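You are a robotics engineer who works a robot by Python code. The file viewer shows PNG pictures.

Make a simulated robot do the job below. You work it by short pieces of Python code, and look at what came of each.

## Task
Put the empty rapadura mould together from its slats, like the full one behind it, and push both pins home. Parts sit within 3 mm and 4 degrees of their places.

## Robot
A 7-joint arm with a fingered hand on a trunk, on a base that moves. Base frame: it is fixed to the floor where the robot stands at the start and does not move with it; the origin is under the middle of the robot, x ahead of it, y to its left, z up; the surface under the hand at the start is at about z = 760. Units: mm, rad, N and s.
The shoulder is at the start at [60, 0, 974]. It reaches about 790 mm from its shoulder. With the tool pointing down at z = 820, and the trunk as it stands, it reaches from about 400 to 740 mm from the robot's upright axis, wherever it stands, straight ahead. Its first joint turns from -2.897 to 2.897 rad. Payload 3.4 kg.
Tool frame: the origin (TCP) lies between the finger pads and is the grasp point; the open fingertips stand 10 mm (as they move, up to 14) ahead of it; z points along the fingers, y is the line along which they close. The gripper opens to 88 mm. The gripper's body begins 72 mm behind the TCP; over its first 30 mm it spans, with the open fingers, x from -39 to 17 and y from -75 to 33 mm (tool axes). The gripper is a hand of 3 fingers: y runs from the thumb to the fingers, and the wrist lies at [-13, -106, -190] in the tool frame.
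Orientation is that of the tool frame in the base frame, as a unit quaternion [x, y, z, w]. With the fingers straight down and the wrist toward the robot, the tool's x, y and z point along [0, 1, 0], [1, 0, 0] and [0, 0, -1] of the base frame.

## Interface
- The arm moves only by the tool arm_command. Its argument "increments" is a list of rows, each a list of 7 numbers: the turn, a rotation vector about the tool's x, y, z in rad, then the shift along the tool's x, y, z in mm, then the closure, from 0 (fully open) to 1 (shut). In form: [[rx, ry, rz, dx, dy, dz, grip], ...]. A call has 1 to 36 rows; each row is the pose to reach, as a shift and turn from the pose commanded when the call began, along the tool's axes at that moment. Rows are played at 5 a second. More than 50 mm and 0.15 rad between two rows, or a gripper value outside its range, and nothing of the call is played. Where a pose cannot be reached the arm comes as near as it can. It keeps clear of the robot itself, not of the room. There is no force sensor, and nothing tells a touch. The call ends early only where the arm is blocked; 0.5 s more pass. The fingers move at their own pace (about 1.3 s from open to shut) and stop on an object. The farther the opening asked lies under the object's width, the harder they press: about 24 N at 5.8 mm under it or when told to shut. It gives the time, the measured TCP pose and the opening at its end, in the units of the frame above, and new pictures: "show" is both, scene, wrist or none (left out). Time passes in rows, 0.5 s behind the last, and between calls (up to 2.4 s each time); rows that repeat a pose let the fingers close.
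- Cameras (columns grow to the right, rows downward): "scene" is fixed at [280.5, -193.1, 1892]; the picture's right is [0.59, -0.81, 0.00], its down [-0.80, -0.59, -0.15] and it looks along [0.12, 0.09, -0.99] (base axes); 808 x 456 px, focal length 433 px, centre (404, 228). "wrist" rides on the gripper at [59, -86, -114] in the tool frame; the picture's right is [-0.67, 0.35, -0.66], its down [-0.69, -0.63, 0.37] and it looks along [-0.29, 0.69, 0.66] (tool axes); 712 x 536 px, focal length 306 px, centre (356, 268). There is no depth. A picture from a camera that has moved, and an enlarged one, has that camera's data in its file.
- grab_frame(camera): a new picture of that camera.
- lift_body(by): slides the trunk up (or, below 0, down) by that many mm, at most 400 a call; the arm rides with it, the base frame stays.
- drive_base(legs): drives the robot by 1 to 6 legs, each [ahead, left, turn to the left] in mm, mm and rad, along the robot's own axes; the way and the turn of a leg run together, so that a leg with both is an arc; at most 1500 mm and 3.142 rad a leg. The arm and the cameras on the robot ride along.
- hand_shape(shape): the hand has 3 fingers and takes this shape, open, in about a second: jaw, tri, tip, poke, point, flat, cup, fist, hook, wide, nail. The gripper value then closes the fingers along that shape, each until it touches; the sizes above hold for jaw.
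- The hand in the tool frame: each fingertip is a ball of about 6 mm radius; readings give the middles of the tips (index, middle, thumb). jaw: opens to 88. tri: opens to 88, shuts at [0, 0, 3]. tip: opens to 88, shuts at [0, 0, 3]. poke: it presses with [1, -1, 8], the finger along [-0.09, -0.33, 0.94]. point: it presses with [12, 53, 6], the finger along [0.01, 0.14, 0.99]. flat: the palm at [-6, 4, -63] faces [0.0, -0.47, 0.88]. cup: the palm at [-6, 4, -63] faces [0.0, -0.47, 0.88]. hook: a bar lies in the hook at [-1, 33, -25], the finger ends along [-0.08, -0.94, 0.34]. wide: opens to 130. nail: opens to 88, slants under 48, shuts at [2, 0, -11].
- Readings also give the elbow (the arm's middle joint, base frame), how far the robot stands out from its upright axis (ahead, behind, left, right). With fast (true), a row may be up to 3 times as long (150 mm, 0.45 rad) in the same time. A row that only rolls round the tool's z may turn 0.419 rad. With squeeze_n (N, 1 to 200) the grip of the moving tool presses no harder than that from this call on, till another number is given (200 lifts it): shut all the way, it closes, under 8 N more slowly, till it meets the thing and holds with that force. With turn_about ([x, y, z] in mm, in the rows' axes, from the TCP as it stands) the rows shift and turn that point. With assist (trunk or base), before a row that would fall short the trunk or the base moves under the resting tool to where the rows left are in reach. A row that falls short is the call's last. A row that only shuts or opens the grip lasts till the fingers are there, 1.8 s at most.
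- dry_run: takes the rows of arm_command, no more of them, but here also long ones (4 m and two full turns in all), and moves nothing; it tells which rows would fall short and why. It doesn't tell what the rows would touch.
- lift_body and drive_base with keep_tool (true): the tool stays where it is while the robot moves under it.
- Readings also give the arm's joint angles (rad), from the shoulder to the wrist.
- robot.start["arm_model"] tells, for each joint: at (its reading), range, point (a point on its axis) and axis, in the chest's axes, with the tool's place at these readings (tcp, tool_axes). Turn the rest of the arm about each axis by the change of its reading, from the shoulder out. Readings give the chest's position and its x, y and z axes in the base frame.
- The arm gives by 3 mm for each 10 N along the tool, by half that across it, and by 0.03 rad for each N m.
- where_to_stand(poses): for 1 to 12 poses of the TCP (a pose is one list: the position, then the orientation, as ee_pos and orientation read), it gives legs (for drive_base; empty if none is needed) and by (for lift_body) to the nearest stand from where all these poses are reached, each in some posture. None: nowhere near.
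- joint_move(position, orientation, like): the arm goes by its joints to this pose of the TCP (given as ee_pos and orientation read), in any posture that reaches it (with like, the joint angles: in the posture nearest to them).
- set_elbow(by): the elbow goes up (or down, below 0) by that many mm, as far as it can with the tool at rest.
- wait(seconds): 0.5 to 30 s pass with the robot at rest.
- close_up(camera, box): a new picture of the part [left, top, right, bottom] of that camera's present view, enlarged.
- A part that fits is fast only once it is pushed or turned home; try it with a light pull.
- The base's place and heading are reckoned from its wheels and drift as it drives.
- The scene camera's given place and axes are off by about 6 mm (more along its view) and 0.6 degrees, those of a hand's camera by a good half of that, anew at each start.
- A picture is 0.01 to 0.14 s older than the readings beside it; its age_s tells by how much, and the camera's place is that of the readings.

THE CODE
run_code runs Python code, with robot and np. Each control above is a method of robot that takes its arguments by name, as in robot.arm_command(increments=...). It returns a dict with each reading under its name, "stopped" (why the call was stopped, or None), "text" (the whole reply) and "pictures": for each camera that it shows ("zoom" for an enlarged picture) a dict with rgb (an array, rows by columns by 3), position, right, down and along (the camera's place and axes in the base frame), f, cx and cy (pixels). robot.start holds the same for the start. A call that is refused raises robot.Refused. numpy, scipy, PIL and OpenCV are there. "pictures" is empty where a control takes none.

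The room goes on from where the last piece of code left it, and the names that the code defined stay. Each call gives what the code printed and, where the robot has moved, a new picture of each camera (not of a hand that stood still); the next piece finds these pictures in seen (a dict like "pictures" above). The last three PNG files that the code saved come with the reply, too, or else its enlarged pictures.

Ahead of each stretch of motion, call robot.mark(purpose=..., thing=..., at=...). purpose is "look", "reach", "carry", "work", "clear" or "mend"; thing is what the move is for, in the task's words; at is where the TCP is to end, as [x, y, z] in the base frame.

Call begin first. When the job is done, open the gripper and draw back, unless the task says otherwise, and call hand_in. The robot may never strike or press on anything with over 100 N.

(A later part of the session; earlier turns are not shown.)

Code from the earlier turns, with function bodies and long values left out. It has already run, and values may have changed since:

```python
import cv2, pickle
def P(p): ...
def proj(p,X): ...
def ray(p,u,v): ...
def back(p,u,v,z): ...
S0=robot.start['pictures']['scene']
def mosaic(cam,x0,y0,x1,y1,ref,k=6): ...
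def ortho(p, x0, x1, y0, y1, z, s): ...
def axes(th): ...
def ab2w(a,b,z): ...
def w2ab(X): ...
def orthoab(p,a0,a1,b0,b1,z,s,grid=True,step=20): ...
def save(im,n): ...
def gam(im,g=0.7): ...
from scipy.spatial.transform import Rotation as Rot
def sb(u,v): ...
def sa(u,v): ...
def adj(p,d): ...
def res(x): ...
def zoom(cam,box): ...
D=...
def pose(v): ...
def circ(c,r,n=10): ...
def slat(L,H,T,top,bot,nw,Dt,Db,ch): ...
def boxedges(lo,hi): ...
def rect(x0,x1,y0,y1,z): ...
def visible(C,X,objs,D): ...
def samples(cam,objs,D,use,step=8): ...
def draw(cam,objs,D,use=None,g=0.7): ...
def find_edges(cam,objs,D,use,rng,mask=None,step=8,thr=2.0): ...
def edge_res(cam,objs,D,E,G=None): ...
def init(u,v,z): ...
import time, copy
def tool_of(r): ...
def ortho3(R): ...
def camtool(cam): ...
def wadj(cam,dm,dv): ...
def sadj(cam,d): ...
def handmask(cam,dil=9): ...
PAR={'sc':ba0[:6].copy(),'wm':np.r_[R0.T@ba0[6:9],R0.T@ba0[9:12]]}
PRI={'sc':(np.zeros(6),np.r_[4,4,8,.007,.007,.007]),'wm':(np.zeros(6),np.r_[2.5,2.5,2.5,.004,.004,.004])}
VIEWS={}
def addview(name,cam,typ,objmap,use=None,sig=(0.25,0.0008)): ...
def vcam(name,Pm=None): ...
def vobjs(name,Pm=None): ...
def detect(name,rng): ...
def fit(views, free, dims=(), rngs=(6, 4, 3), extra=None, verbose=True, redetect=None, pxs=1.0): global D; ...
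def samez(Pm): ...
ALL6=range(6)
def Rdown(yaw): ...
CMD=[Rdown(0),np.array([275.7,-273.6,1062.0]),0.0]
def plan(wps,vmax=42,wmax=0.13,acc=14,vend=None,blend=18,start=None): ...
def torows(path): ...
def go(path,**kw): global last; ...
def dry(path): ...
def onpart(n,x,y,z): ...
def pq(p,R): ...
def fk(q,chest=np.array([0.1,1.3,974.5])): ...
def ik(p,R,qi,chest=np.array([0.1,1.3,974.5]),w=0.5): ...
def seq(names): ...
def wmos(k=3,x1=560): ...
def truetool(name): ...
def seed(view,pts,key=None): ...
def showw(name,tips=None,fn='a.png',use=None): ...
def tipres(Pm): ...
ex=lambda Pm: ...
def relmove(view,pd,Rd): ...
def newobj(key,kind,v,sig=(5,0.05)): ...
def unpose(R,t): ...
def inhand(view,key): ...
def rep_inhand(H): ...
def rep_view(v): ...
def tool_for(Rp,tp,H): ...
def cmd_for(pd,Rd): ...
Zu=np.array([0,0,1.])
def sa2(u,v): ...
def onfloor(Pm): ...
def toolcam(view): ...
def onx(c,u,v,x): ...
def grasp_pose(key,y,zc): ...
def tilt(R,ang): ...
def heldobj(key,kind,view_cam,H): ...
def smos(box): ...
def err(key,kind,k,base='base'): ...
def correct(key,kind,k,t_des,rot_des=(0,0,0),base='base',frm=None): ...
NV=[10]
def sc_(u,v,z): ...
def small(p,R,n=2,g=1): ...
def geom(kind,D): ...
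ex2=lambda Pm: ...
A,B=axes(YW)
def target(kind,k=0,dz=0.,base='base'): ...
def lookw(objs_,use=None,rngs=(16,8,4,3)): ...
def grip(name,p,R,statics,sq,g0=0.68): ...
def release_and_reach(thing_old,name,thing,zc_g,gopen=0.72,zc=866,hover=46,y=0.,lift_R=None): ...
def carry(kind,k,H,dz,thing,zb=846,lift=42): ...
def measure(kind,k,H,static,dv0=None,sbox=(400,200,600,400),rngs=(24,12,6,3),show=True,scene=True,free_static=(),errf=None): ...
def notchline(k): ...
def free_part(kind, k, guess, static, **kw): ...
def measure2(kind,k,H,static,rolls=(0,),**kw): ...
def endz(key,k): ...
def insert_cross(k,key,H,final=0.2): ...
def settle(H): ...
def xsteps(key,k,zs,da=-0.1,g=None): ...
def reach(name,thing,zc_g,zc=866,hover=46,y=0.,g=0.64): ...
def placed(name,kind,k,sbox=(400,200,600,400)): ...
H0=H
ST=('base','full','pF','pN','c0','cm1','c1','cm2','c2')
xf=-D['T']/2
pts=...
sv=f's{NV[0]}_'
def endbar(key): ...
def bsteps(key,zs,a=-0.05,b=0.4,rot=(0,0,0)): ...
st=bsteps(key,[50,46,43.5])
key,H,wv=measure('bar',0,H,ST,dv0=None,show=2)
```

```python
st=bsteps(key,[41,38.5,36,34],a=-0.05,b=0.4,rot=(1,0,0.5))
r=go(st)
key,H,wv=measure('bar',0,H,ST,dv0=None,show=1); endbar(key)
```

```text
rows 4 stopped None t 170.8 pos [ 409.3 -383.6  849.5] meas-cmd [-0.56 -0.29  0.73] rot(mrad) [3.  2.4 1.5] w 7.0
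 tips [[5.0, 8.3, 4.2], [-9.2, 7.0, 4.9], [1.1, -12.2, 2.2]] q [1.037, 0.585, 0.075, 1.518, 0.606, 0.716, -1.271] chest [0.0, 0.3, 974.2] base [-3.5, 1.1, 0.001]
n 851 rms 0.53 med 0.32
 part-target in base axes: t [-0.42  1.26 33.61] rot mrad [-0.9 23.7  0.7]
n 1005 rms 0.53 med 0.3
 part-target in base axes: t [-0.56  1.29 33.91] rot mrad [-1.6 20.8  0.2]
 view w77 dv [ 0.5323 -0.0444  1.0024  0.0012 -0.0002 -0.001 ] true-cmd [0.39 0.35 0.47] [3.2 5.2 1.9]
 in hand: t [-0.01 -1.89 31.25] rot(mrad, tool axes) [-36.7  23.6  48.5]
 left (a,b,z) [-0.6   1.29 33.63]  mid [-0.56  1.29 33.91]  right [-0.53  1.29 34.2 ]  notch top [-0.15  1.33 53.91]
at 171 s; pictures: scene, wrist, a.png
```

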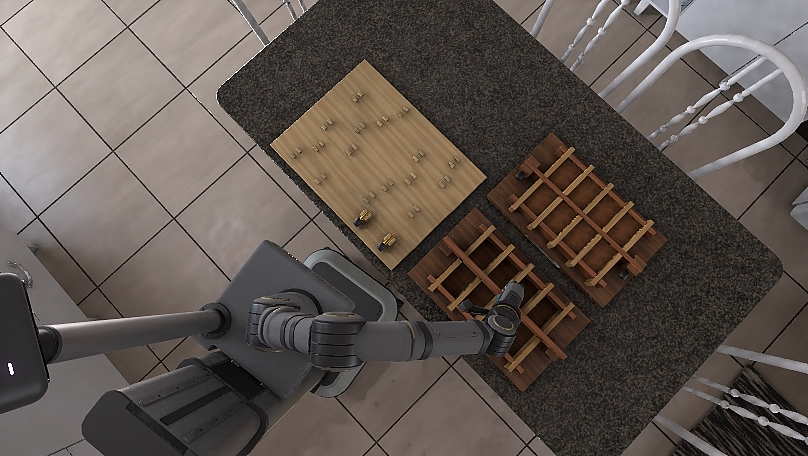

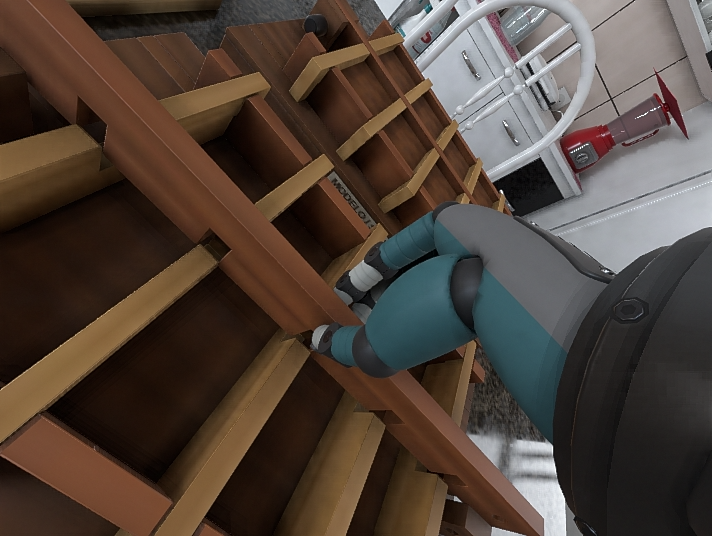

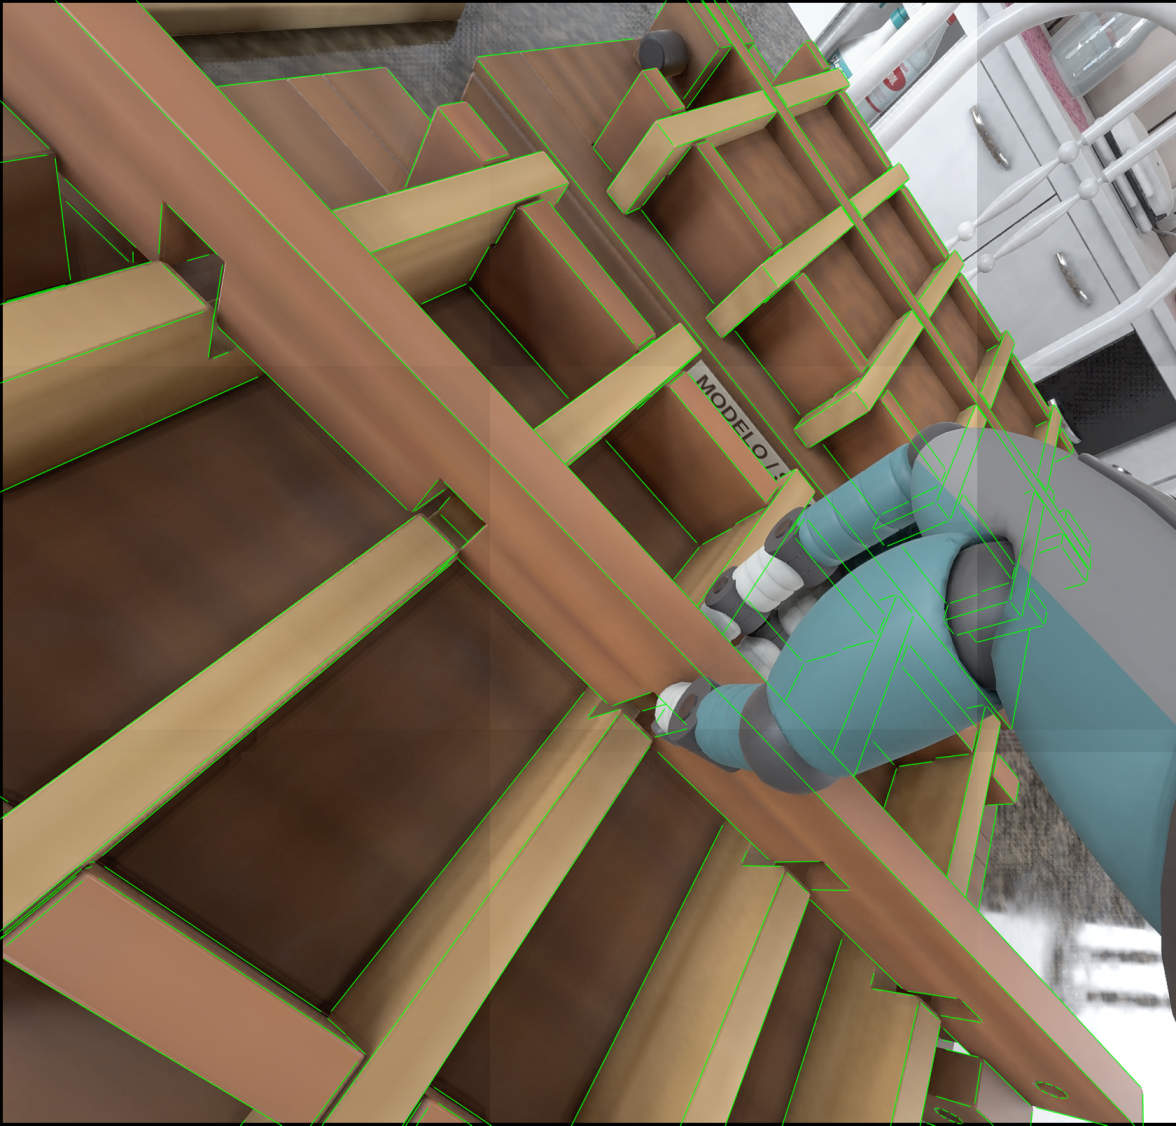

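```python
st=bsteps(key,[31,27,24,22.5],a=-0.3,b=0.35,rot=(0,8,0.3))
r=go(st)
key,H,wv=measure('bar',0,H,ST,dv0=None,show=1); endbar(key)
```

```text
rows 4 stopped None t 172.0 pos [ 410.5 -384.8  839.7] meas-cmd [ 0.93 -0.53  2.3 ] rot(mrad) [4.3 2.5 4.3] w 7.0
 tips [[5.0, 8.3, 4.2], [-9.2, 7.0, 4.9], [1.1, -12.2, 2.2]] q [1.058, 0.604, 0.093, 1.529, 0.632, 0.686, -1.311] chest [0.0, 0.3, 974.2] base [-3.5, 1.1, 0.001]
n 828 rms 0.54 med 0.32
 part-target in base axes: t [-0.51  0.45 22.93] rot mrad [ 3.1 23.1  2.3]
n 976 rms 0.53 med 0.31
 part-target in base axes: t [-0.36 -0.18 22.7 ] rot mrad [ 2.7 22.9  1.9]
 view w78 dv [ 0.2476  0.0781  0.6203  0.0011  0.0007 -0.0011] true-cmd [ 0.66 -0.47  0.64] [2.6 5.2 1. ]
 in hand: t [ 0.26 -2.34 31.22] rot(mrad, tool axes) [-21.8  27.2  45.8]
 left (a,b,z) [-0.69 -0.18 23.19]  mid [-0.36 -0.18 22.7 ]  right [-0.02 -0.18 22.21]  notch top [ 0.1  -0.23 42.7 ]
at 172 s; pictures: scene, wrist, a.png
```

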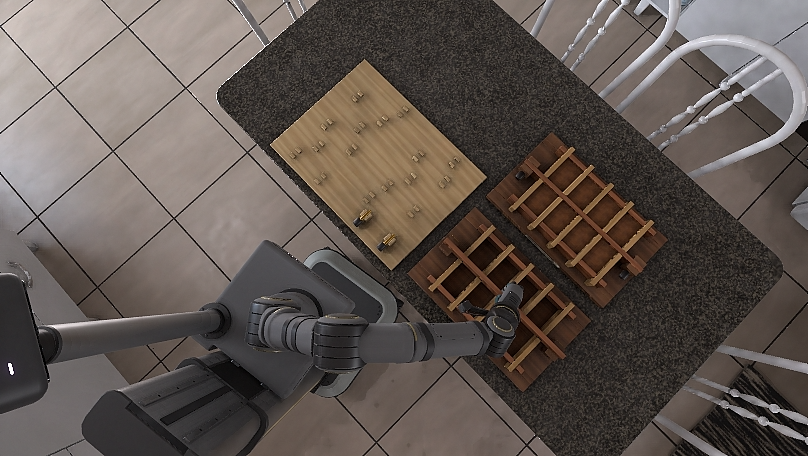

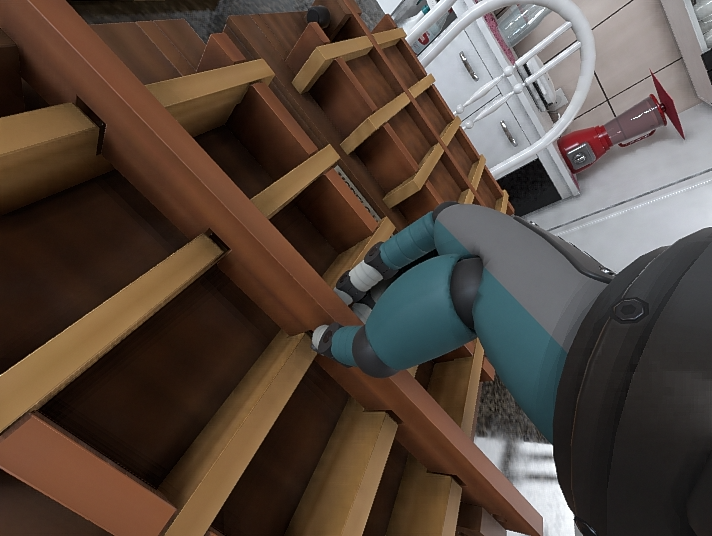

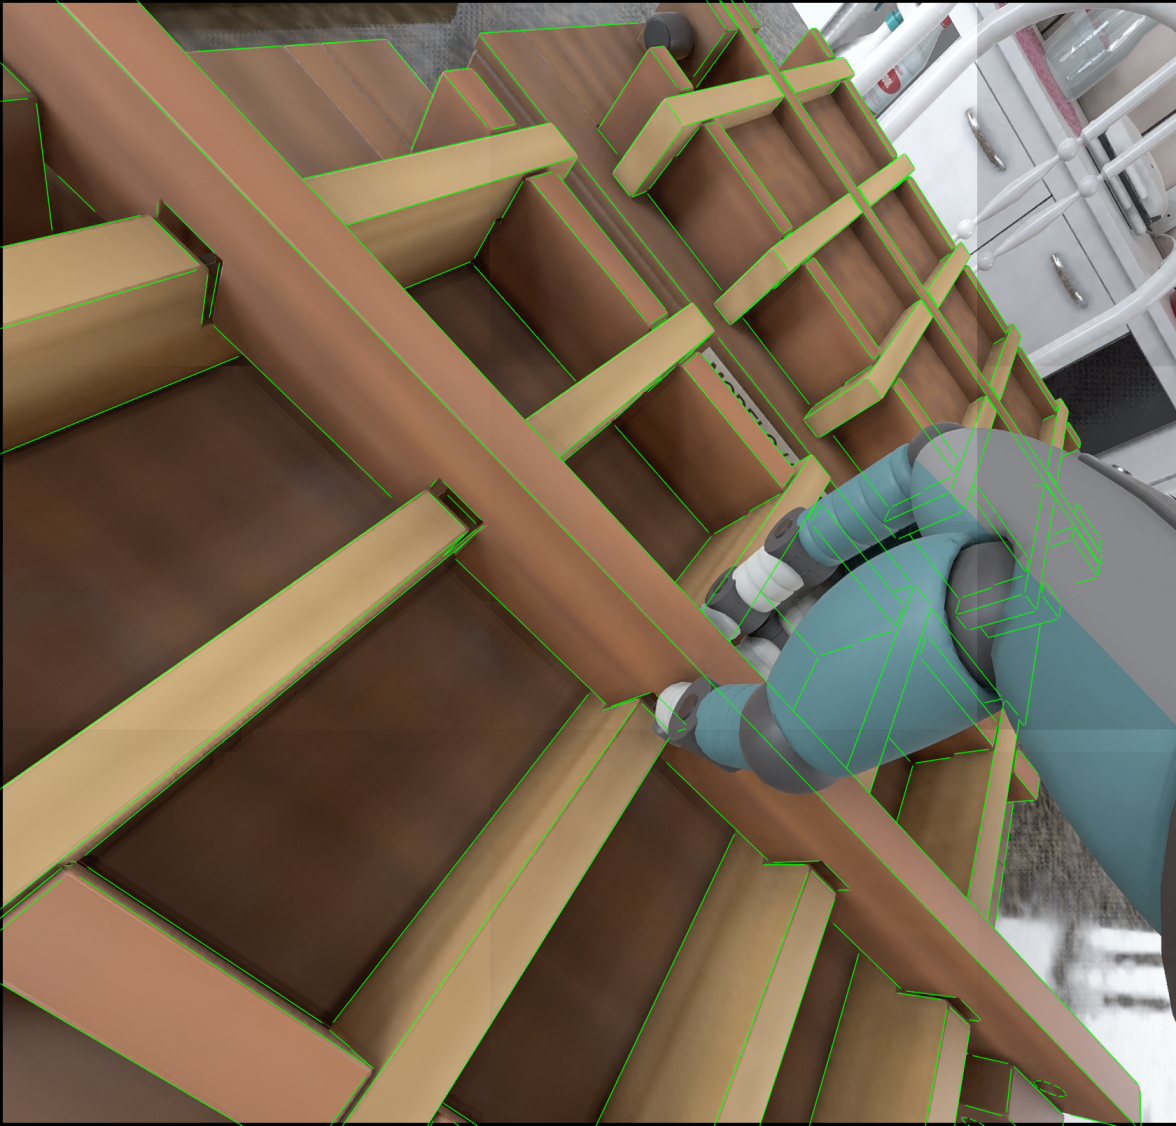

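```python
z1=robot.close_up(camera='wrist',box=[50,70,150,170])['pictures']['zoom']
z2=robot.close_up(camera='wrist',box=[175,200,255,280])['pictures']['zoom']
ims=[]
for z in (z1,z2):
    im=gam(z['rgb']) if callable(globals().get('gam')) else z['rgb']
    ims.append(cv2.resize(np.asarray(im),(700,700),interpolation=cv2.INTER_CUBIC))
save(np.hstack(ims),'a.png')
V=VIEWS[wv]; V['use']=[key,'c0','c1','c2','cm1','cm2']; P0=copy.deepcopy(PAR)
fit([wv],{'v_'+wv:ALL6,key:ALL6},rngs=(3,2)); endbar(key); print(fit.sd)
```

```text
n 318 rms 0.43 med 0.3
 left (a,b,z) [-1.14 -0.14 23.71]  mid [-0.55 -0.14 22.8 ]  right [ 0.04 -0.13 21.9 ]  notch top [-0.09 -0.24 42.8 ]
{'v_w78': array([0.0479, 0.0242, 0.0333, 0.0003, 0.0006, 0.0002]), 'h78': array([0.107 , 0.1322, 0.2095, 0.0012, 0.002 , 0.0008])}
at 172 s; pictures: a.png
```

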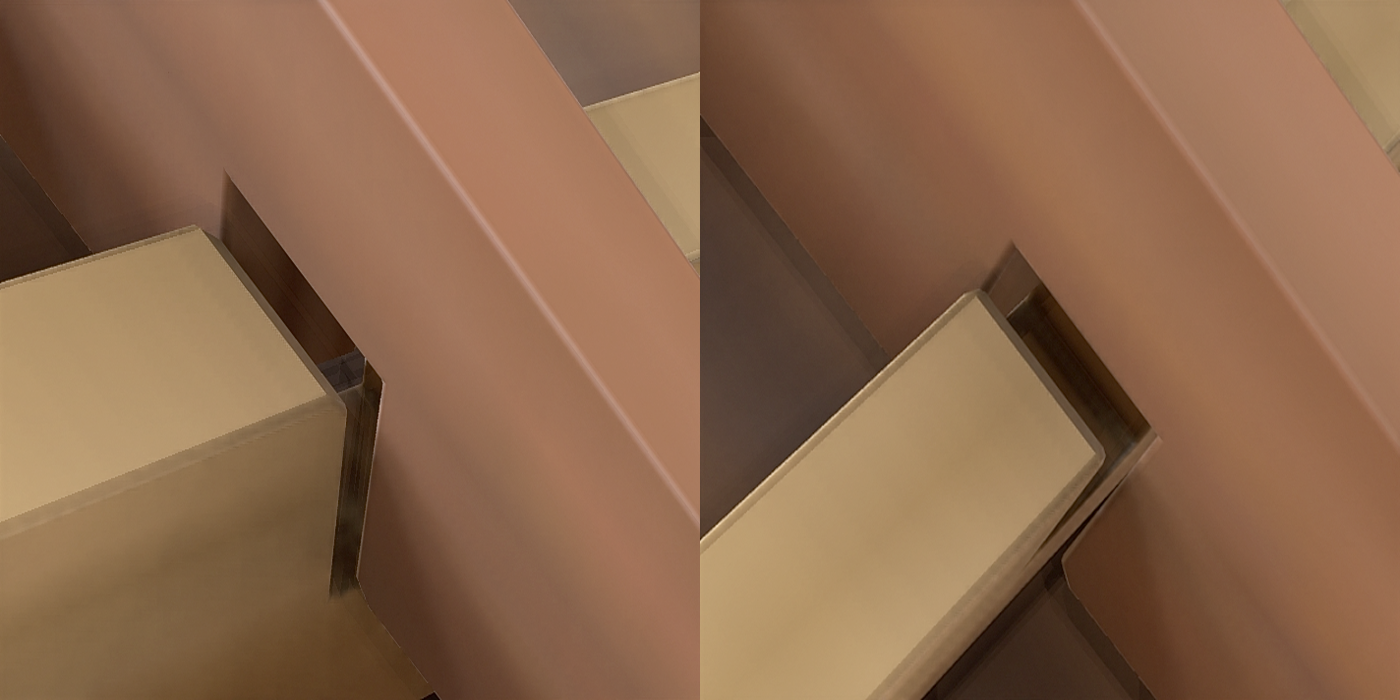

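```python
PAR.update(P0)
st=bsteps(key,[21.2,19.2,17.0],a=-0.25,b=0.3,rot=(0,16,1.0))
r=go(st)
key,H,wv=measure('bar',0,H,ST,dv0=None,show=1); endbar(key)
```

```text
rows 3 stopped None t 172.9 pos [ 409.8 -385.2  834.4] meas-cmd [ 0.24 -1.5   2.69] rot(mrad) [-1.   0.8  1.3] w 7.0
 tips [[5.0, 6.9, 3.1], [-9.2, 7.0, 4.9], [1.1, -12.2, 2.2]] q [1.063, 0.607, 0.103, 1.543, 0.644, 0.661, -1.33] chest [-0.3, 0.5, 974.3] base [-3.5, 1.1, 0.001]
n 815 rms 0.56 med 0.35
 part-target in base axes: t [-1.29  0.91 20.92] rot mrad [-5.6 16.9 -3.3]
n 970 rms 0.54 med 0.3
 part-target in base axes: t [-0.24 -0.1  19.01] rot mrad [-0.3 24.7 -0. ]
 view w79 dv [ 1.3201  0.0164  0.049   0.0009  0.0006 -0.0009] true-cmd [ 1.08 -0.73  2.37] [-0.7  5.6  1.5]
 in hand: t [ 0.16 -2.82 30.97] rot(mrad, tool axes) [-13.   30.4  47.1]
 left (a,b,z) [-0.24 -0.1  18.94]  mid [-0.24 -0.1  19.01]  right [-0.24 -0.1  19.07]  notch top [ 0.25 -0.1  39.  ]
at 173 s; pictures: scene, wrist, a.png
```

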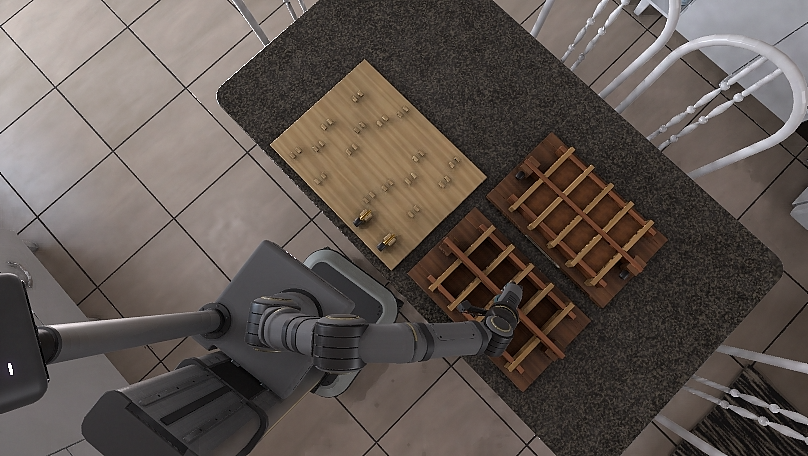

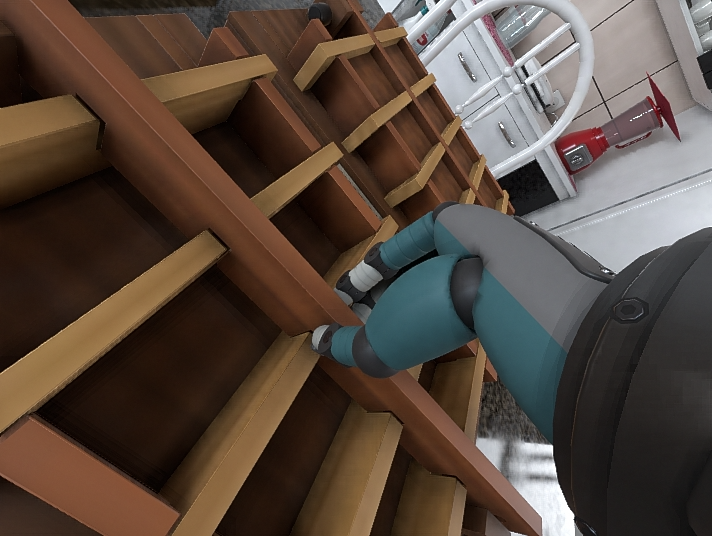

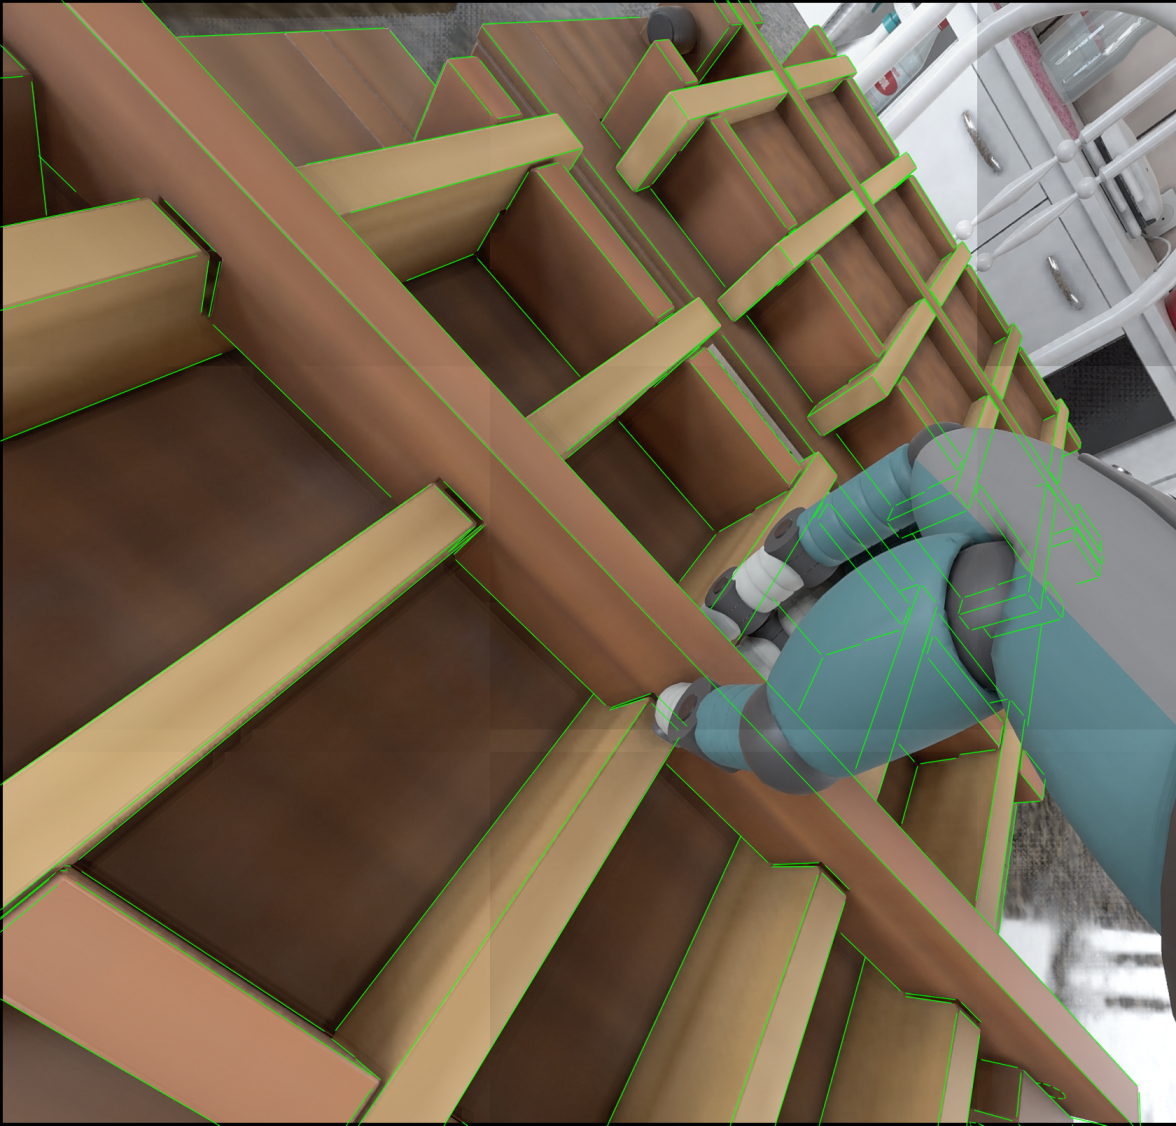

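```python
p0=CMD[1].copy(); R0=CMD[0].copy()
r=go([(p0+1.2*Zu+0.6*B,R0,1.0),(p0+1.0*Zu+1.1*B,R0,1.0),(p0+0.0*Zu+1.1*B,R0,1.0)])
key,H,wv=measure('bar',0,H,ST,dv0=None,show=1); endbar(key)
```

```text
rows 3 stopped None t 173.5 pos [ 409.8 -384.7  834.3] meas-cmd [ 0.05 -2.08  2.59] rot(mrad) [-2.5 -0.5 -0.2] w 7.0
 tips [[5.0, 6.9, 3.1], [-9.2, 7.0, 4.9], [0.2, -11.8, 1.7]] q [1.065, 0.604, 0.103, 1.548, 0.648, 0.658, -1.332] chest [-0.2, 0.3, 974.2] base [-3.5, 1.1, 0.001]
n 805 rms 0.55 med 0.36
 part-target in base axes: t [-0.73 -0.08 19.29] rot mrad [-2.3 19.9 -2.2]
n 955 rms 0.53 med 0.34
 part-target in base axes: t [-0.22  0.31 18.44] rot mrad [ 2.3 21.7  0.8]
 view w80 dv [ 0.7556 -1.2341  0.4842  0.0004 -0.0002 -0.0017] true-cmd [ 0.95 -1.25  2.07] [-1.8  4.6  0.5]
 in hand: t [ 0.04 -2.79 31.23] rot(mrad, tool axes) [-14.9  33.8  45.2]
 left (a,b,z) [-0.36  0.31 18.85]  mid [-0.22  0.31 18.44]  right [-0.07  0.31 18.03]  notch top [ 0.22  0.26 38.43]
at 174 s; pictures: scene, wrist, a.png
```

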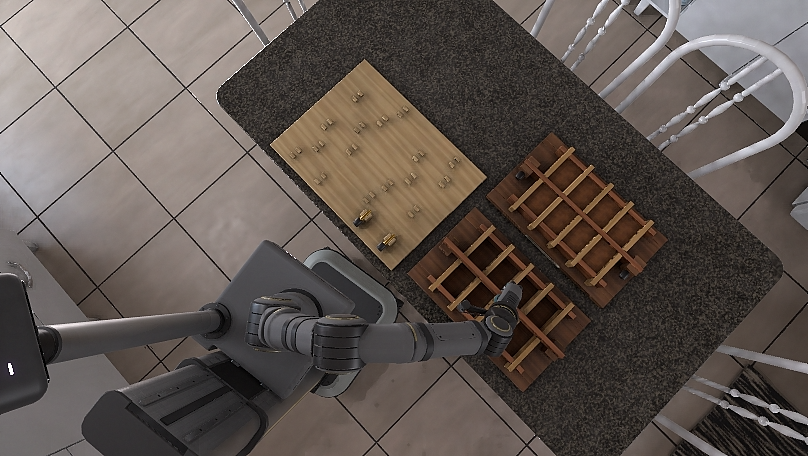

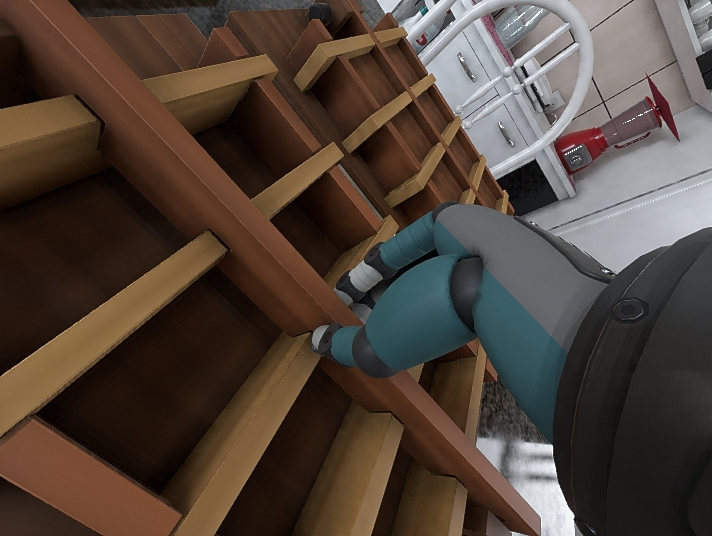

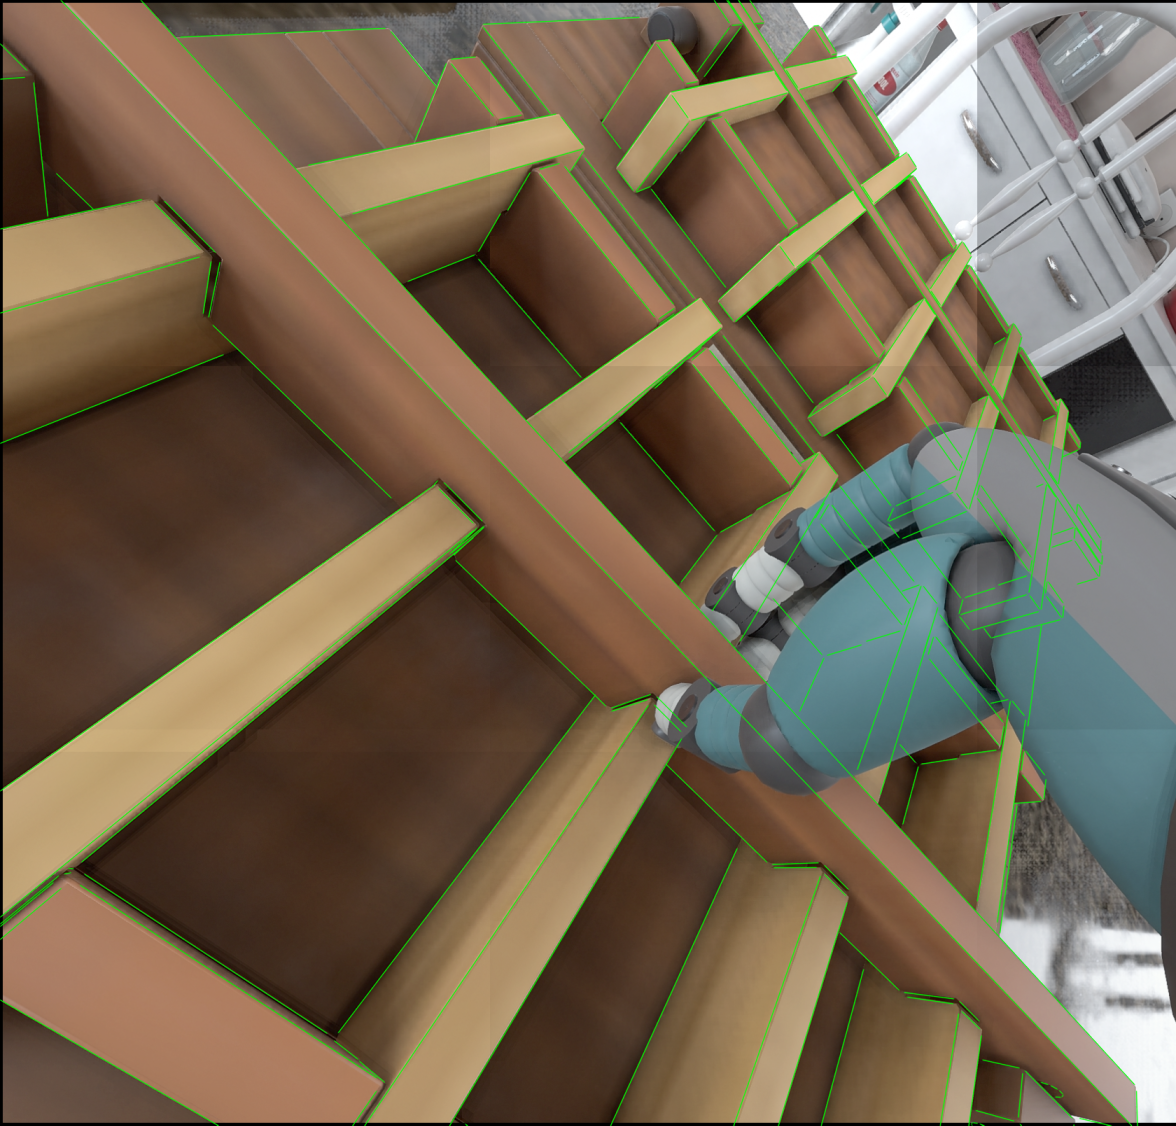

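```python
ims=[]
for box in ([290,305,370,385],[320,250,400,330]):
    z=robot.close_up(camera='wrist',box=box)['pictures']['zoom']
    ims.append(cv2.resize(np.asarray(gam(z['rgb'])),(800,800),interpolation=cv2.INTER_CUBIC))
save(np.hstack(ims),'a.png')
ims=[]
for box in ([60,80,130,150],[190,210,250,270]):
    z=robot.close_up(camera='wrist',box=box)['pictures']['zoom']
    ims.append(cv2.resize(np.asarray(gam(z['rgb'])),(800,800),interpolation=cv2.INTER_CUBIC))
save(np.hstack(ims),'b.png')
Rt,tt=truetool(wv); Rd,td=target('bar',0); Rb=pose(PAR['base'])[0]
for t_ in last['fingertips']: print((Rb.T@(Rt@np.array(t_)+tt-td)).round(1))
```

```text
[10.2  6.6 46. ]
[10.9 -7.6 44.7]
[-8.2  1.  48.3]
at 174 s; pictures: a.png, b.png
```

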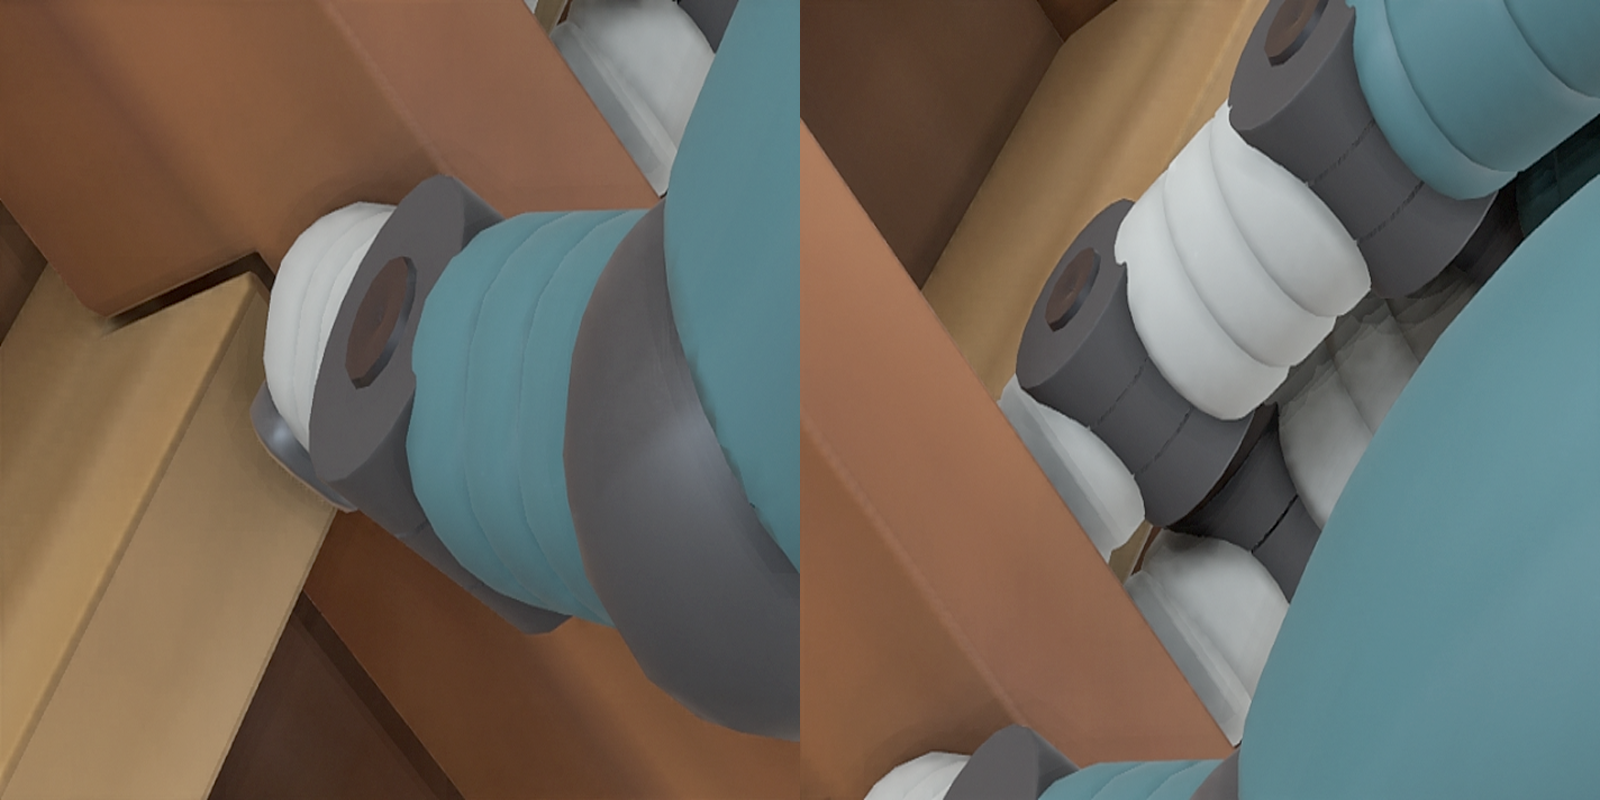

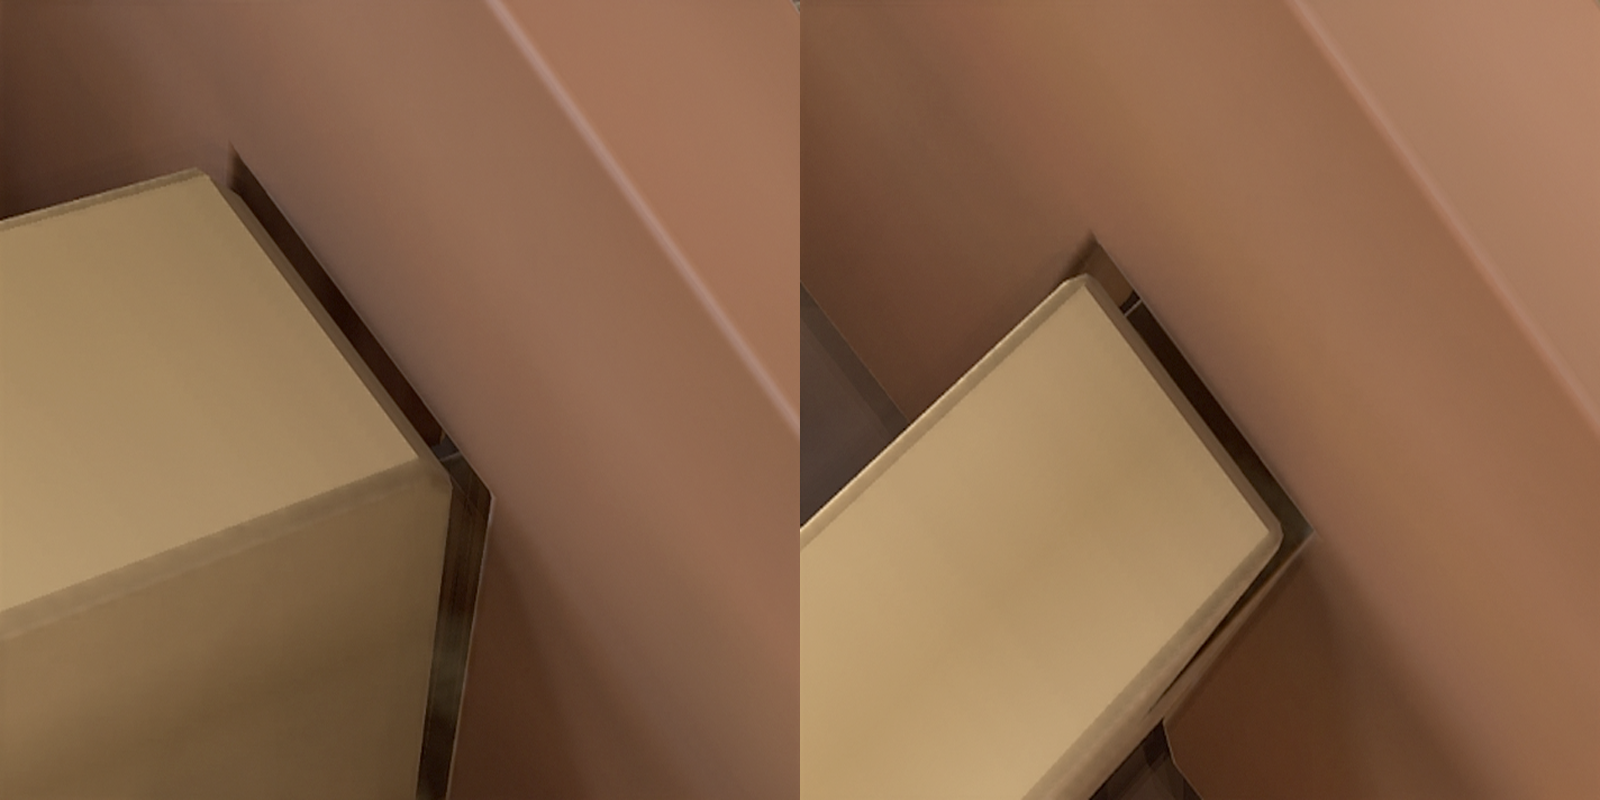

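```python
p0=CMD[1].copy(); R0=CMD[0].copy()
robot.mark(purpose='clear',thing='top bar',at=[float(x) for x in p0+2*Zu])
r=go([(p0+1.8*Zu,R0,1.0),(p0+1.8*Zu,R0,0.78)])
sv=placed('pB','bar',0)
```

```text
rows 2 stopped None t 175.3 pos [ 410.7 -384.8  834.6] meas-cmd [ 0.95 -2.18  1.09] rot(mrad) [-2.5 -0.5 -0.2] w 21.7
 tips [[5.2, 18.3, 2.9], [-8.7, 15.2, 3.3], [0.2, -16.8, 2.6]] q [1.066, 0.602, 0.105, 1.55, 0.649, 0.658, -1.335] chest [-0.2, 0.4, 974.2] base [-3.5, 1.1, 0.001]
n 907 rms 0.5 med 0.22
 base moved [0.0036 0.0163 0.     0.     0.     0.0001]
pF part-target in base axes: t [0.02 0.45 0.1 ] rot mrad [ 0.  -1.8 -1.2]
pN part-target in base axes: t [0.22 0.45 0.  ] rot mrad [-0.1 -0.5 -0.3]
c0 part-target in base axes: t [-0.14  0.48 -0.06] rot mrad [-0.7  0.1 -0.5]
cm1 part-target in base axes: t [-0.51  0.37  0.05] rot mrad [-1.5 -0.5  2.1]
c1 part-target in base axes: t [-0.21  0.44  0.02] rot mrad [ 0.5 -0.4 -0.7]
cm2 part-target in base axes: t [-0.21  0.47 -0.07] rot mrad [-0.7 -0.3 -0.6]
c2 part-target in base axes: t [-0.1   0.45  0.08] rot mrad [-1.2 -0.  -0. ]
pB part-target in base axes: t [-0.08  0.66 -0.08] rot mrad [ 0.1 -6.5 -0. ]
at 175 s; pictures: scene, wrist, b.png
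```

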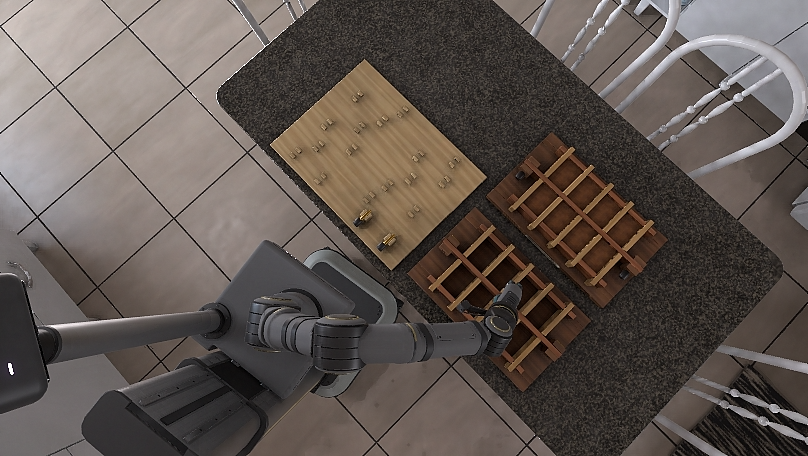

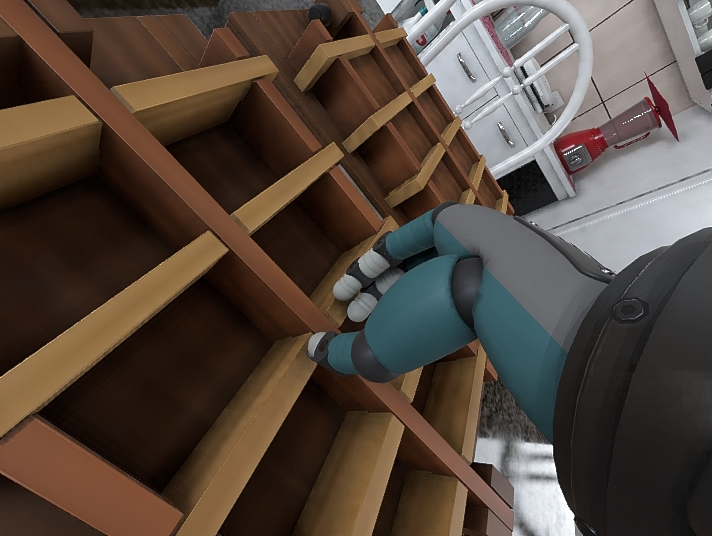

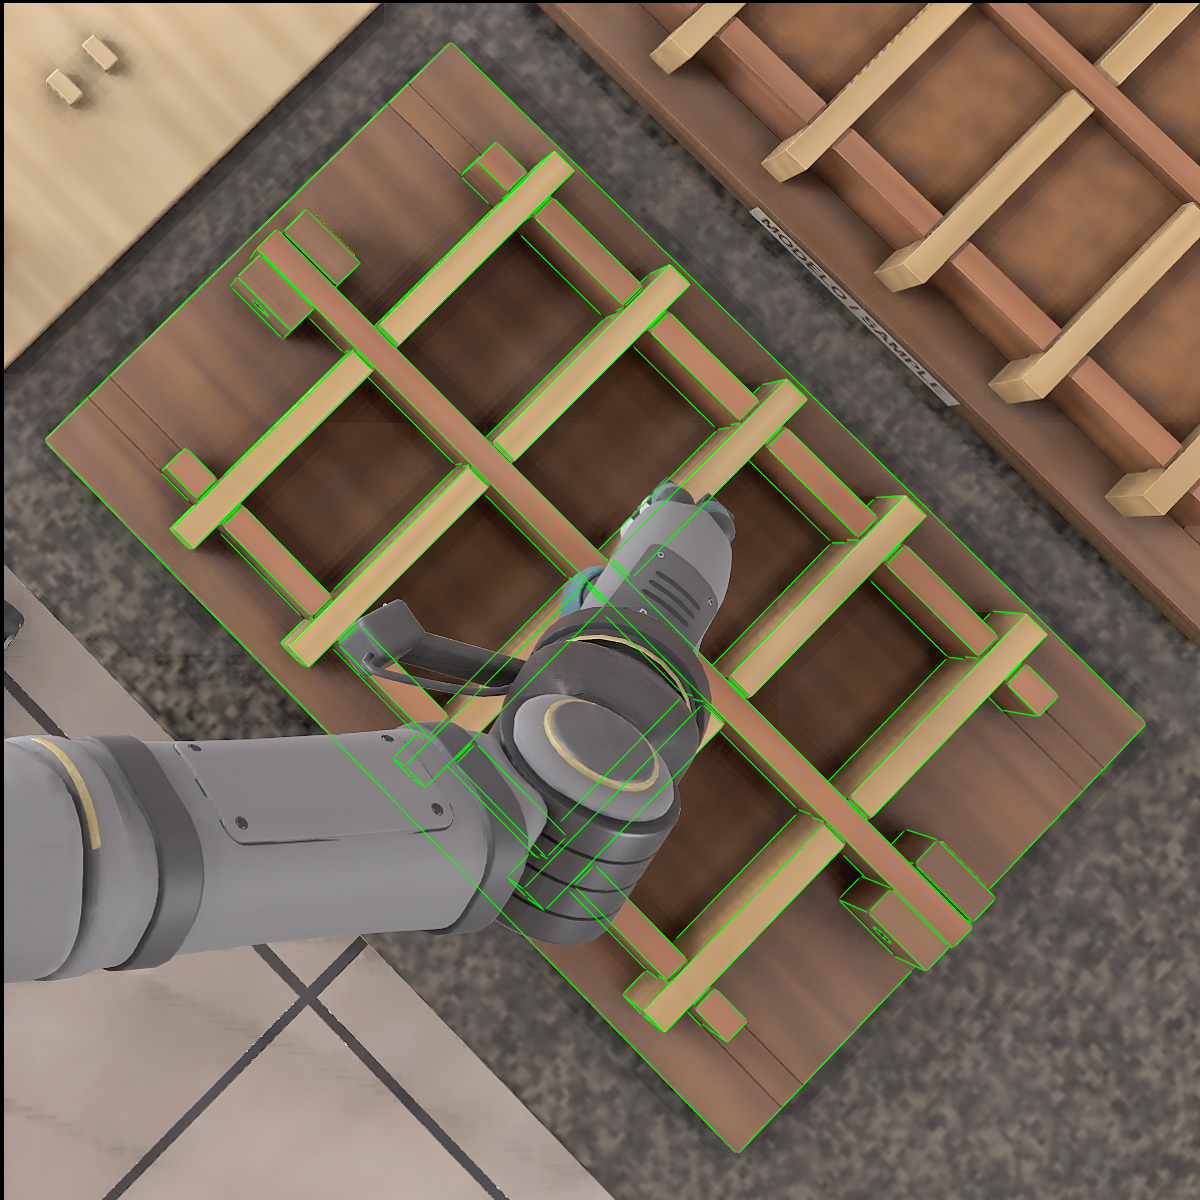

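```python
zp=robot.close_up(camera='scene',box=[340,195,410,265])['pictures']['zoom']
save(cv2.resize(np.asarray(gam(zp['rgb'])),(1000,1000),interpolation=cv2.INTER_CUBIC),'a.png')
print({k:v for k,v in zp.items() if k!='rgb'}, zp['rgb'].shape)
print([ (k,v['typ']) for k,v in VIEWS.items()])
```

```text
{'position': array([ 280.5, -193.1, 1892. ]), 'right': array([ 0.593 , -0.8052,  0.    ]), 'down': array([-0.7965, -0.5865, -0.147 ]), 'along': array([ 0.1184,  0.0872, -0.9891]), 'f': 2819.9, 'cx': 592.9, 'cy': 215.0, 'age_s': 0.086} (456, 808, 3)
[('s0', 's'), ('w0', 'w'), ('w1', 'w'), ('s1', 's'), ('w2', 'w'), ('s2', 's'), ('w3', 'w'), ('w4', 'w'), ('w5', 'w'), ('w6', 'w'), ('w7', 'w'), ('s7', 's'), ('w11', 'w'), ('s11_', 's'), ('w12', 'w'), ('s12_', 's'), ('w13', 'w'), ('s13_', 's'), ('sp14', 's'), ('w15', 'w'), ('w16', 'w'), ('w17', 'w'), ('s17_', 's'), ('w18', 'w'), ('s18_', 's'), ('w19', 'w'), ('s19_', 's'), ('sp20', 's'), ('w21', 'w'), ('w22', 'w'), ('w23', 'w'), ('s23_', 's'), ('w24', 'w'), ('s24_', 's'), ('w25', 'w'), ('s25_', 's'), ('w26', 'w'), ('s26_', 's'), ('w27', 'w'), ('s27_', 's'), ('w28', 'w'), ('s28_', 's'), ('w29', 'w'), ('s29_', 's'), ('w30', 'w'), ('s30_', 's'), ('w31', 'w'), ('s31_', 's'), ('w32', 'w'), ('s32_', 's'), ('w33', 'w'), ('s33_', 's'), ('w34', 'w'), ('s34_', 's'), ('sp35', 's'), ('w36', 'w'), ('w37', 'w'), ('w38', 'w'), ('s38_', 's'), ('w39', 'w'), ('s39_', 's'), ('w40', 'w'), ('s40_', 's'), ('w41', 'w'), ('s41_', 's'), ('sp42', 's'), ('w43', 'w'), ('w44', 'w'), ('w45', 'w'), ('s45_', 's'), ('w46', 'w'), ('s46_', 's'), ('w47', 'w'), ('s47_', 's'), ('w48', 'w'), ('s48_', 's'), ('w49', 'w'), ('s49_', 's'), ('sp50', 's'), ('w51', 'w'), ('w52', 'w'), ('w53', 'w'), ('s53_', 's'), ('w54', 'w'), ('s54_', 's'), ('w55', 'w'), ('s55_', 's'), ('w56',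 'w'), ('s56_', 's'), ('w57', 'w'), ('s57_', 's'), ('w58', 'w'), ('s58_', 's'), ('w59', 'w'), ('s59_', 's'), ('w60', 'w'), ('s60_', 's'), ('w61', 'w'), ('s61_', 's'), ('w62', 'w'), ('s62_', 's'), ('w63', 'w'), ('s63_', 's'), ('sp64', 's'), ('w65', 'w'), ('w66', 'w'), ('w67', 'w'), ('s67_', 's'), ('w68', 'w'), ('s68_', 's'), ('w69', 'w'), ('s69_', 's'), ('w70', 'w'), ('s70_', 's'), ('w71', 'w'), ('s71_', 's'), ('sp72', 's'), ('w73', 'w'), ('w74', 'w'), ('w75', 'w'), ('s75_', 's'), ('w76', 'w'), ('s76_', 's'), ('w77', 'w'), ('s77_', 's'), ('w78', 'w'), ('s78_', 's'), ('w79', 'w'), ('s79_', 's'), ('w80', 'w'), ('s80_', 's'), ('sp81', 's')]
at 175 s; pictures: a.png
```

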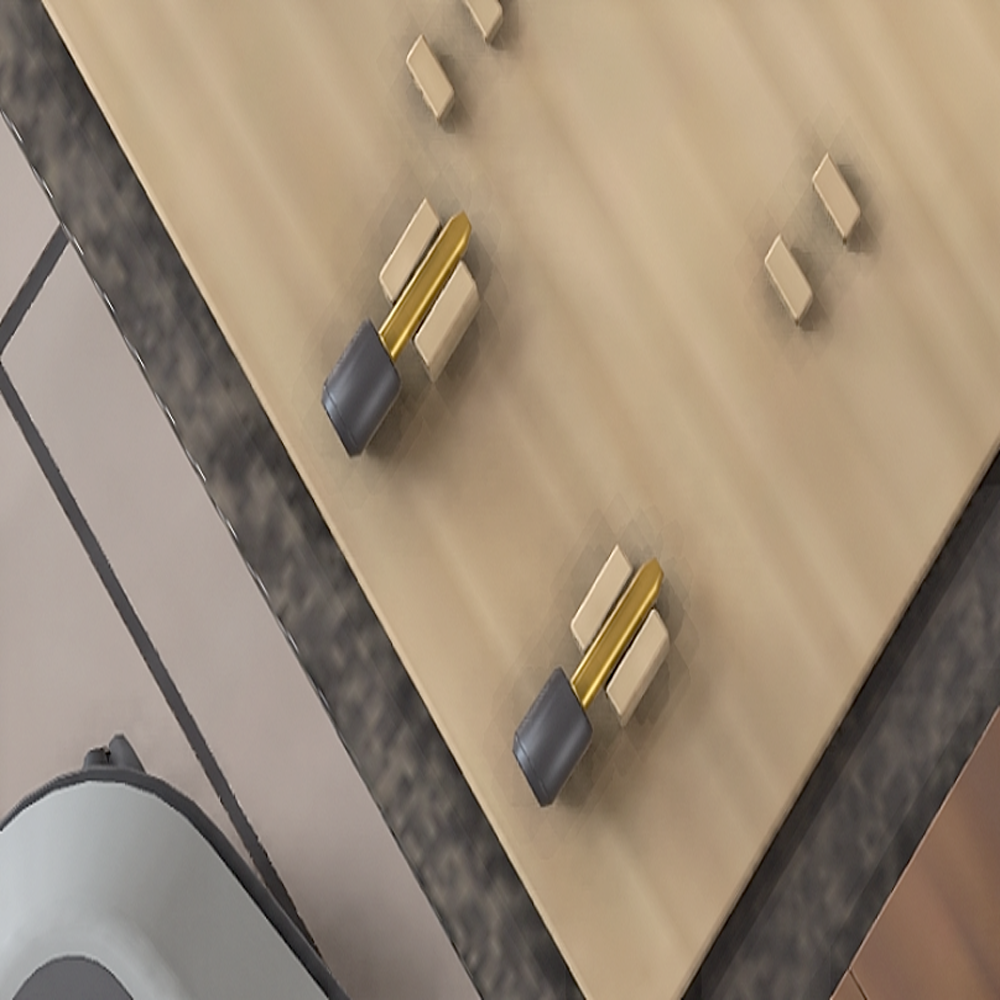

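```python
zp=robot.close_up(camera='scene',box=[340,203,420,258])['pictures']['zoom']
sp=smos([335,195,415,265]); spc=sadj(sp,PAR['sc'])
save(cv2.resize(gam(sp['rgb']),None,fx=2,fy=2,interpolation=cv2.INTER_CUBIC),'b.png'); print(sp['rgb'].shape)
pg=[back(sadj(S0,PAR['sc']),360,221,790),back(sadj(S0,PAR['sc']),384,245,790)]; print(pg)
L=[]
for n,V in VIEWS.items():
    if V['typ']!='w': continue
    c=vcam(n); h,w=c['rgb'].shape[:2]
    for i,q in enumerate(pg):
        q=q+15*A; d=q-c['position']; z=d@c['along']
        if z<30: continue
        u,v=proj(c,q)
        if 30<u<w-30 and 30<v<h-30 and not V['mask'][int(v),int(u)]: L.append((round(np.linalg.norm(d)),n,i,int(u),int(v),(d/np.linalg.norm(d)).round(2)))
L.sort(key=lambda x:x[0]); 
for l in L: print(l)
print(VIEWS['w66']['mask'].dtype,VIEWS['w66']['mask'].mean())
```

```text
(420, 480, 3)
[array([355.3589,  18.6979, 790.    ]), array([341.5426, -69.7168, 790.    ])]
(252, 'w15', 0, 1207, 1572, array([ 0.05, -0.75, -0.66]))
(325, 'w65', 0, 1472, 1477, array([ 0.16, -0.86, -0.49]))
(447, 'w0', 1, 344, 834, array([ 0.38,  0.33, -0.87]))
(488, 'w0', 0, 82, 554, array([ 0.37,  0.48, -0.79]))
bool 0.21415763444681354
at 175 s; pictures: b.png
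```

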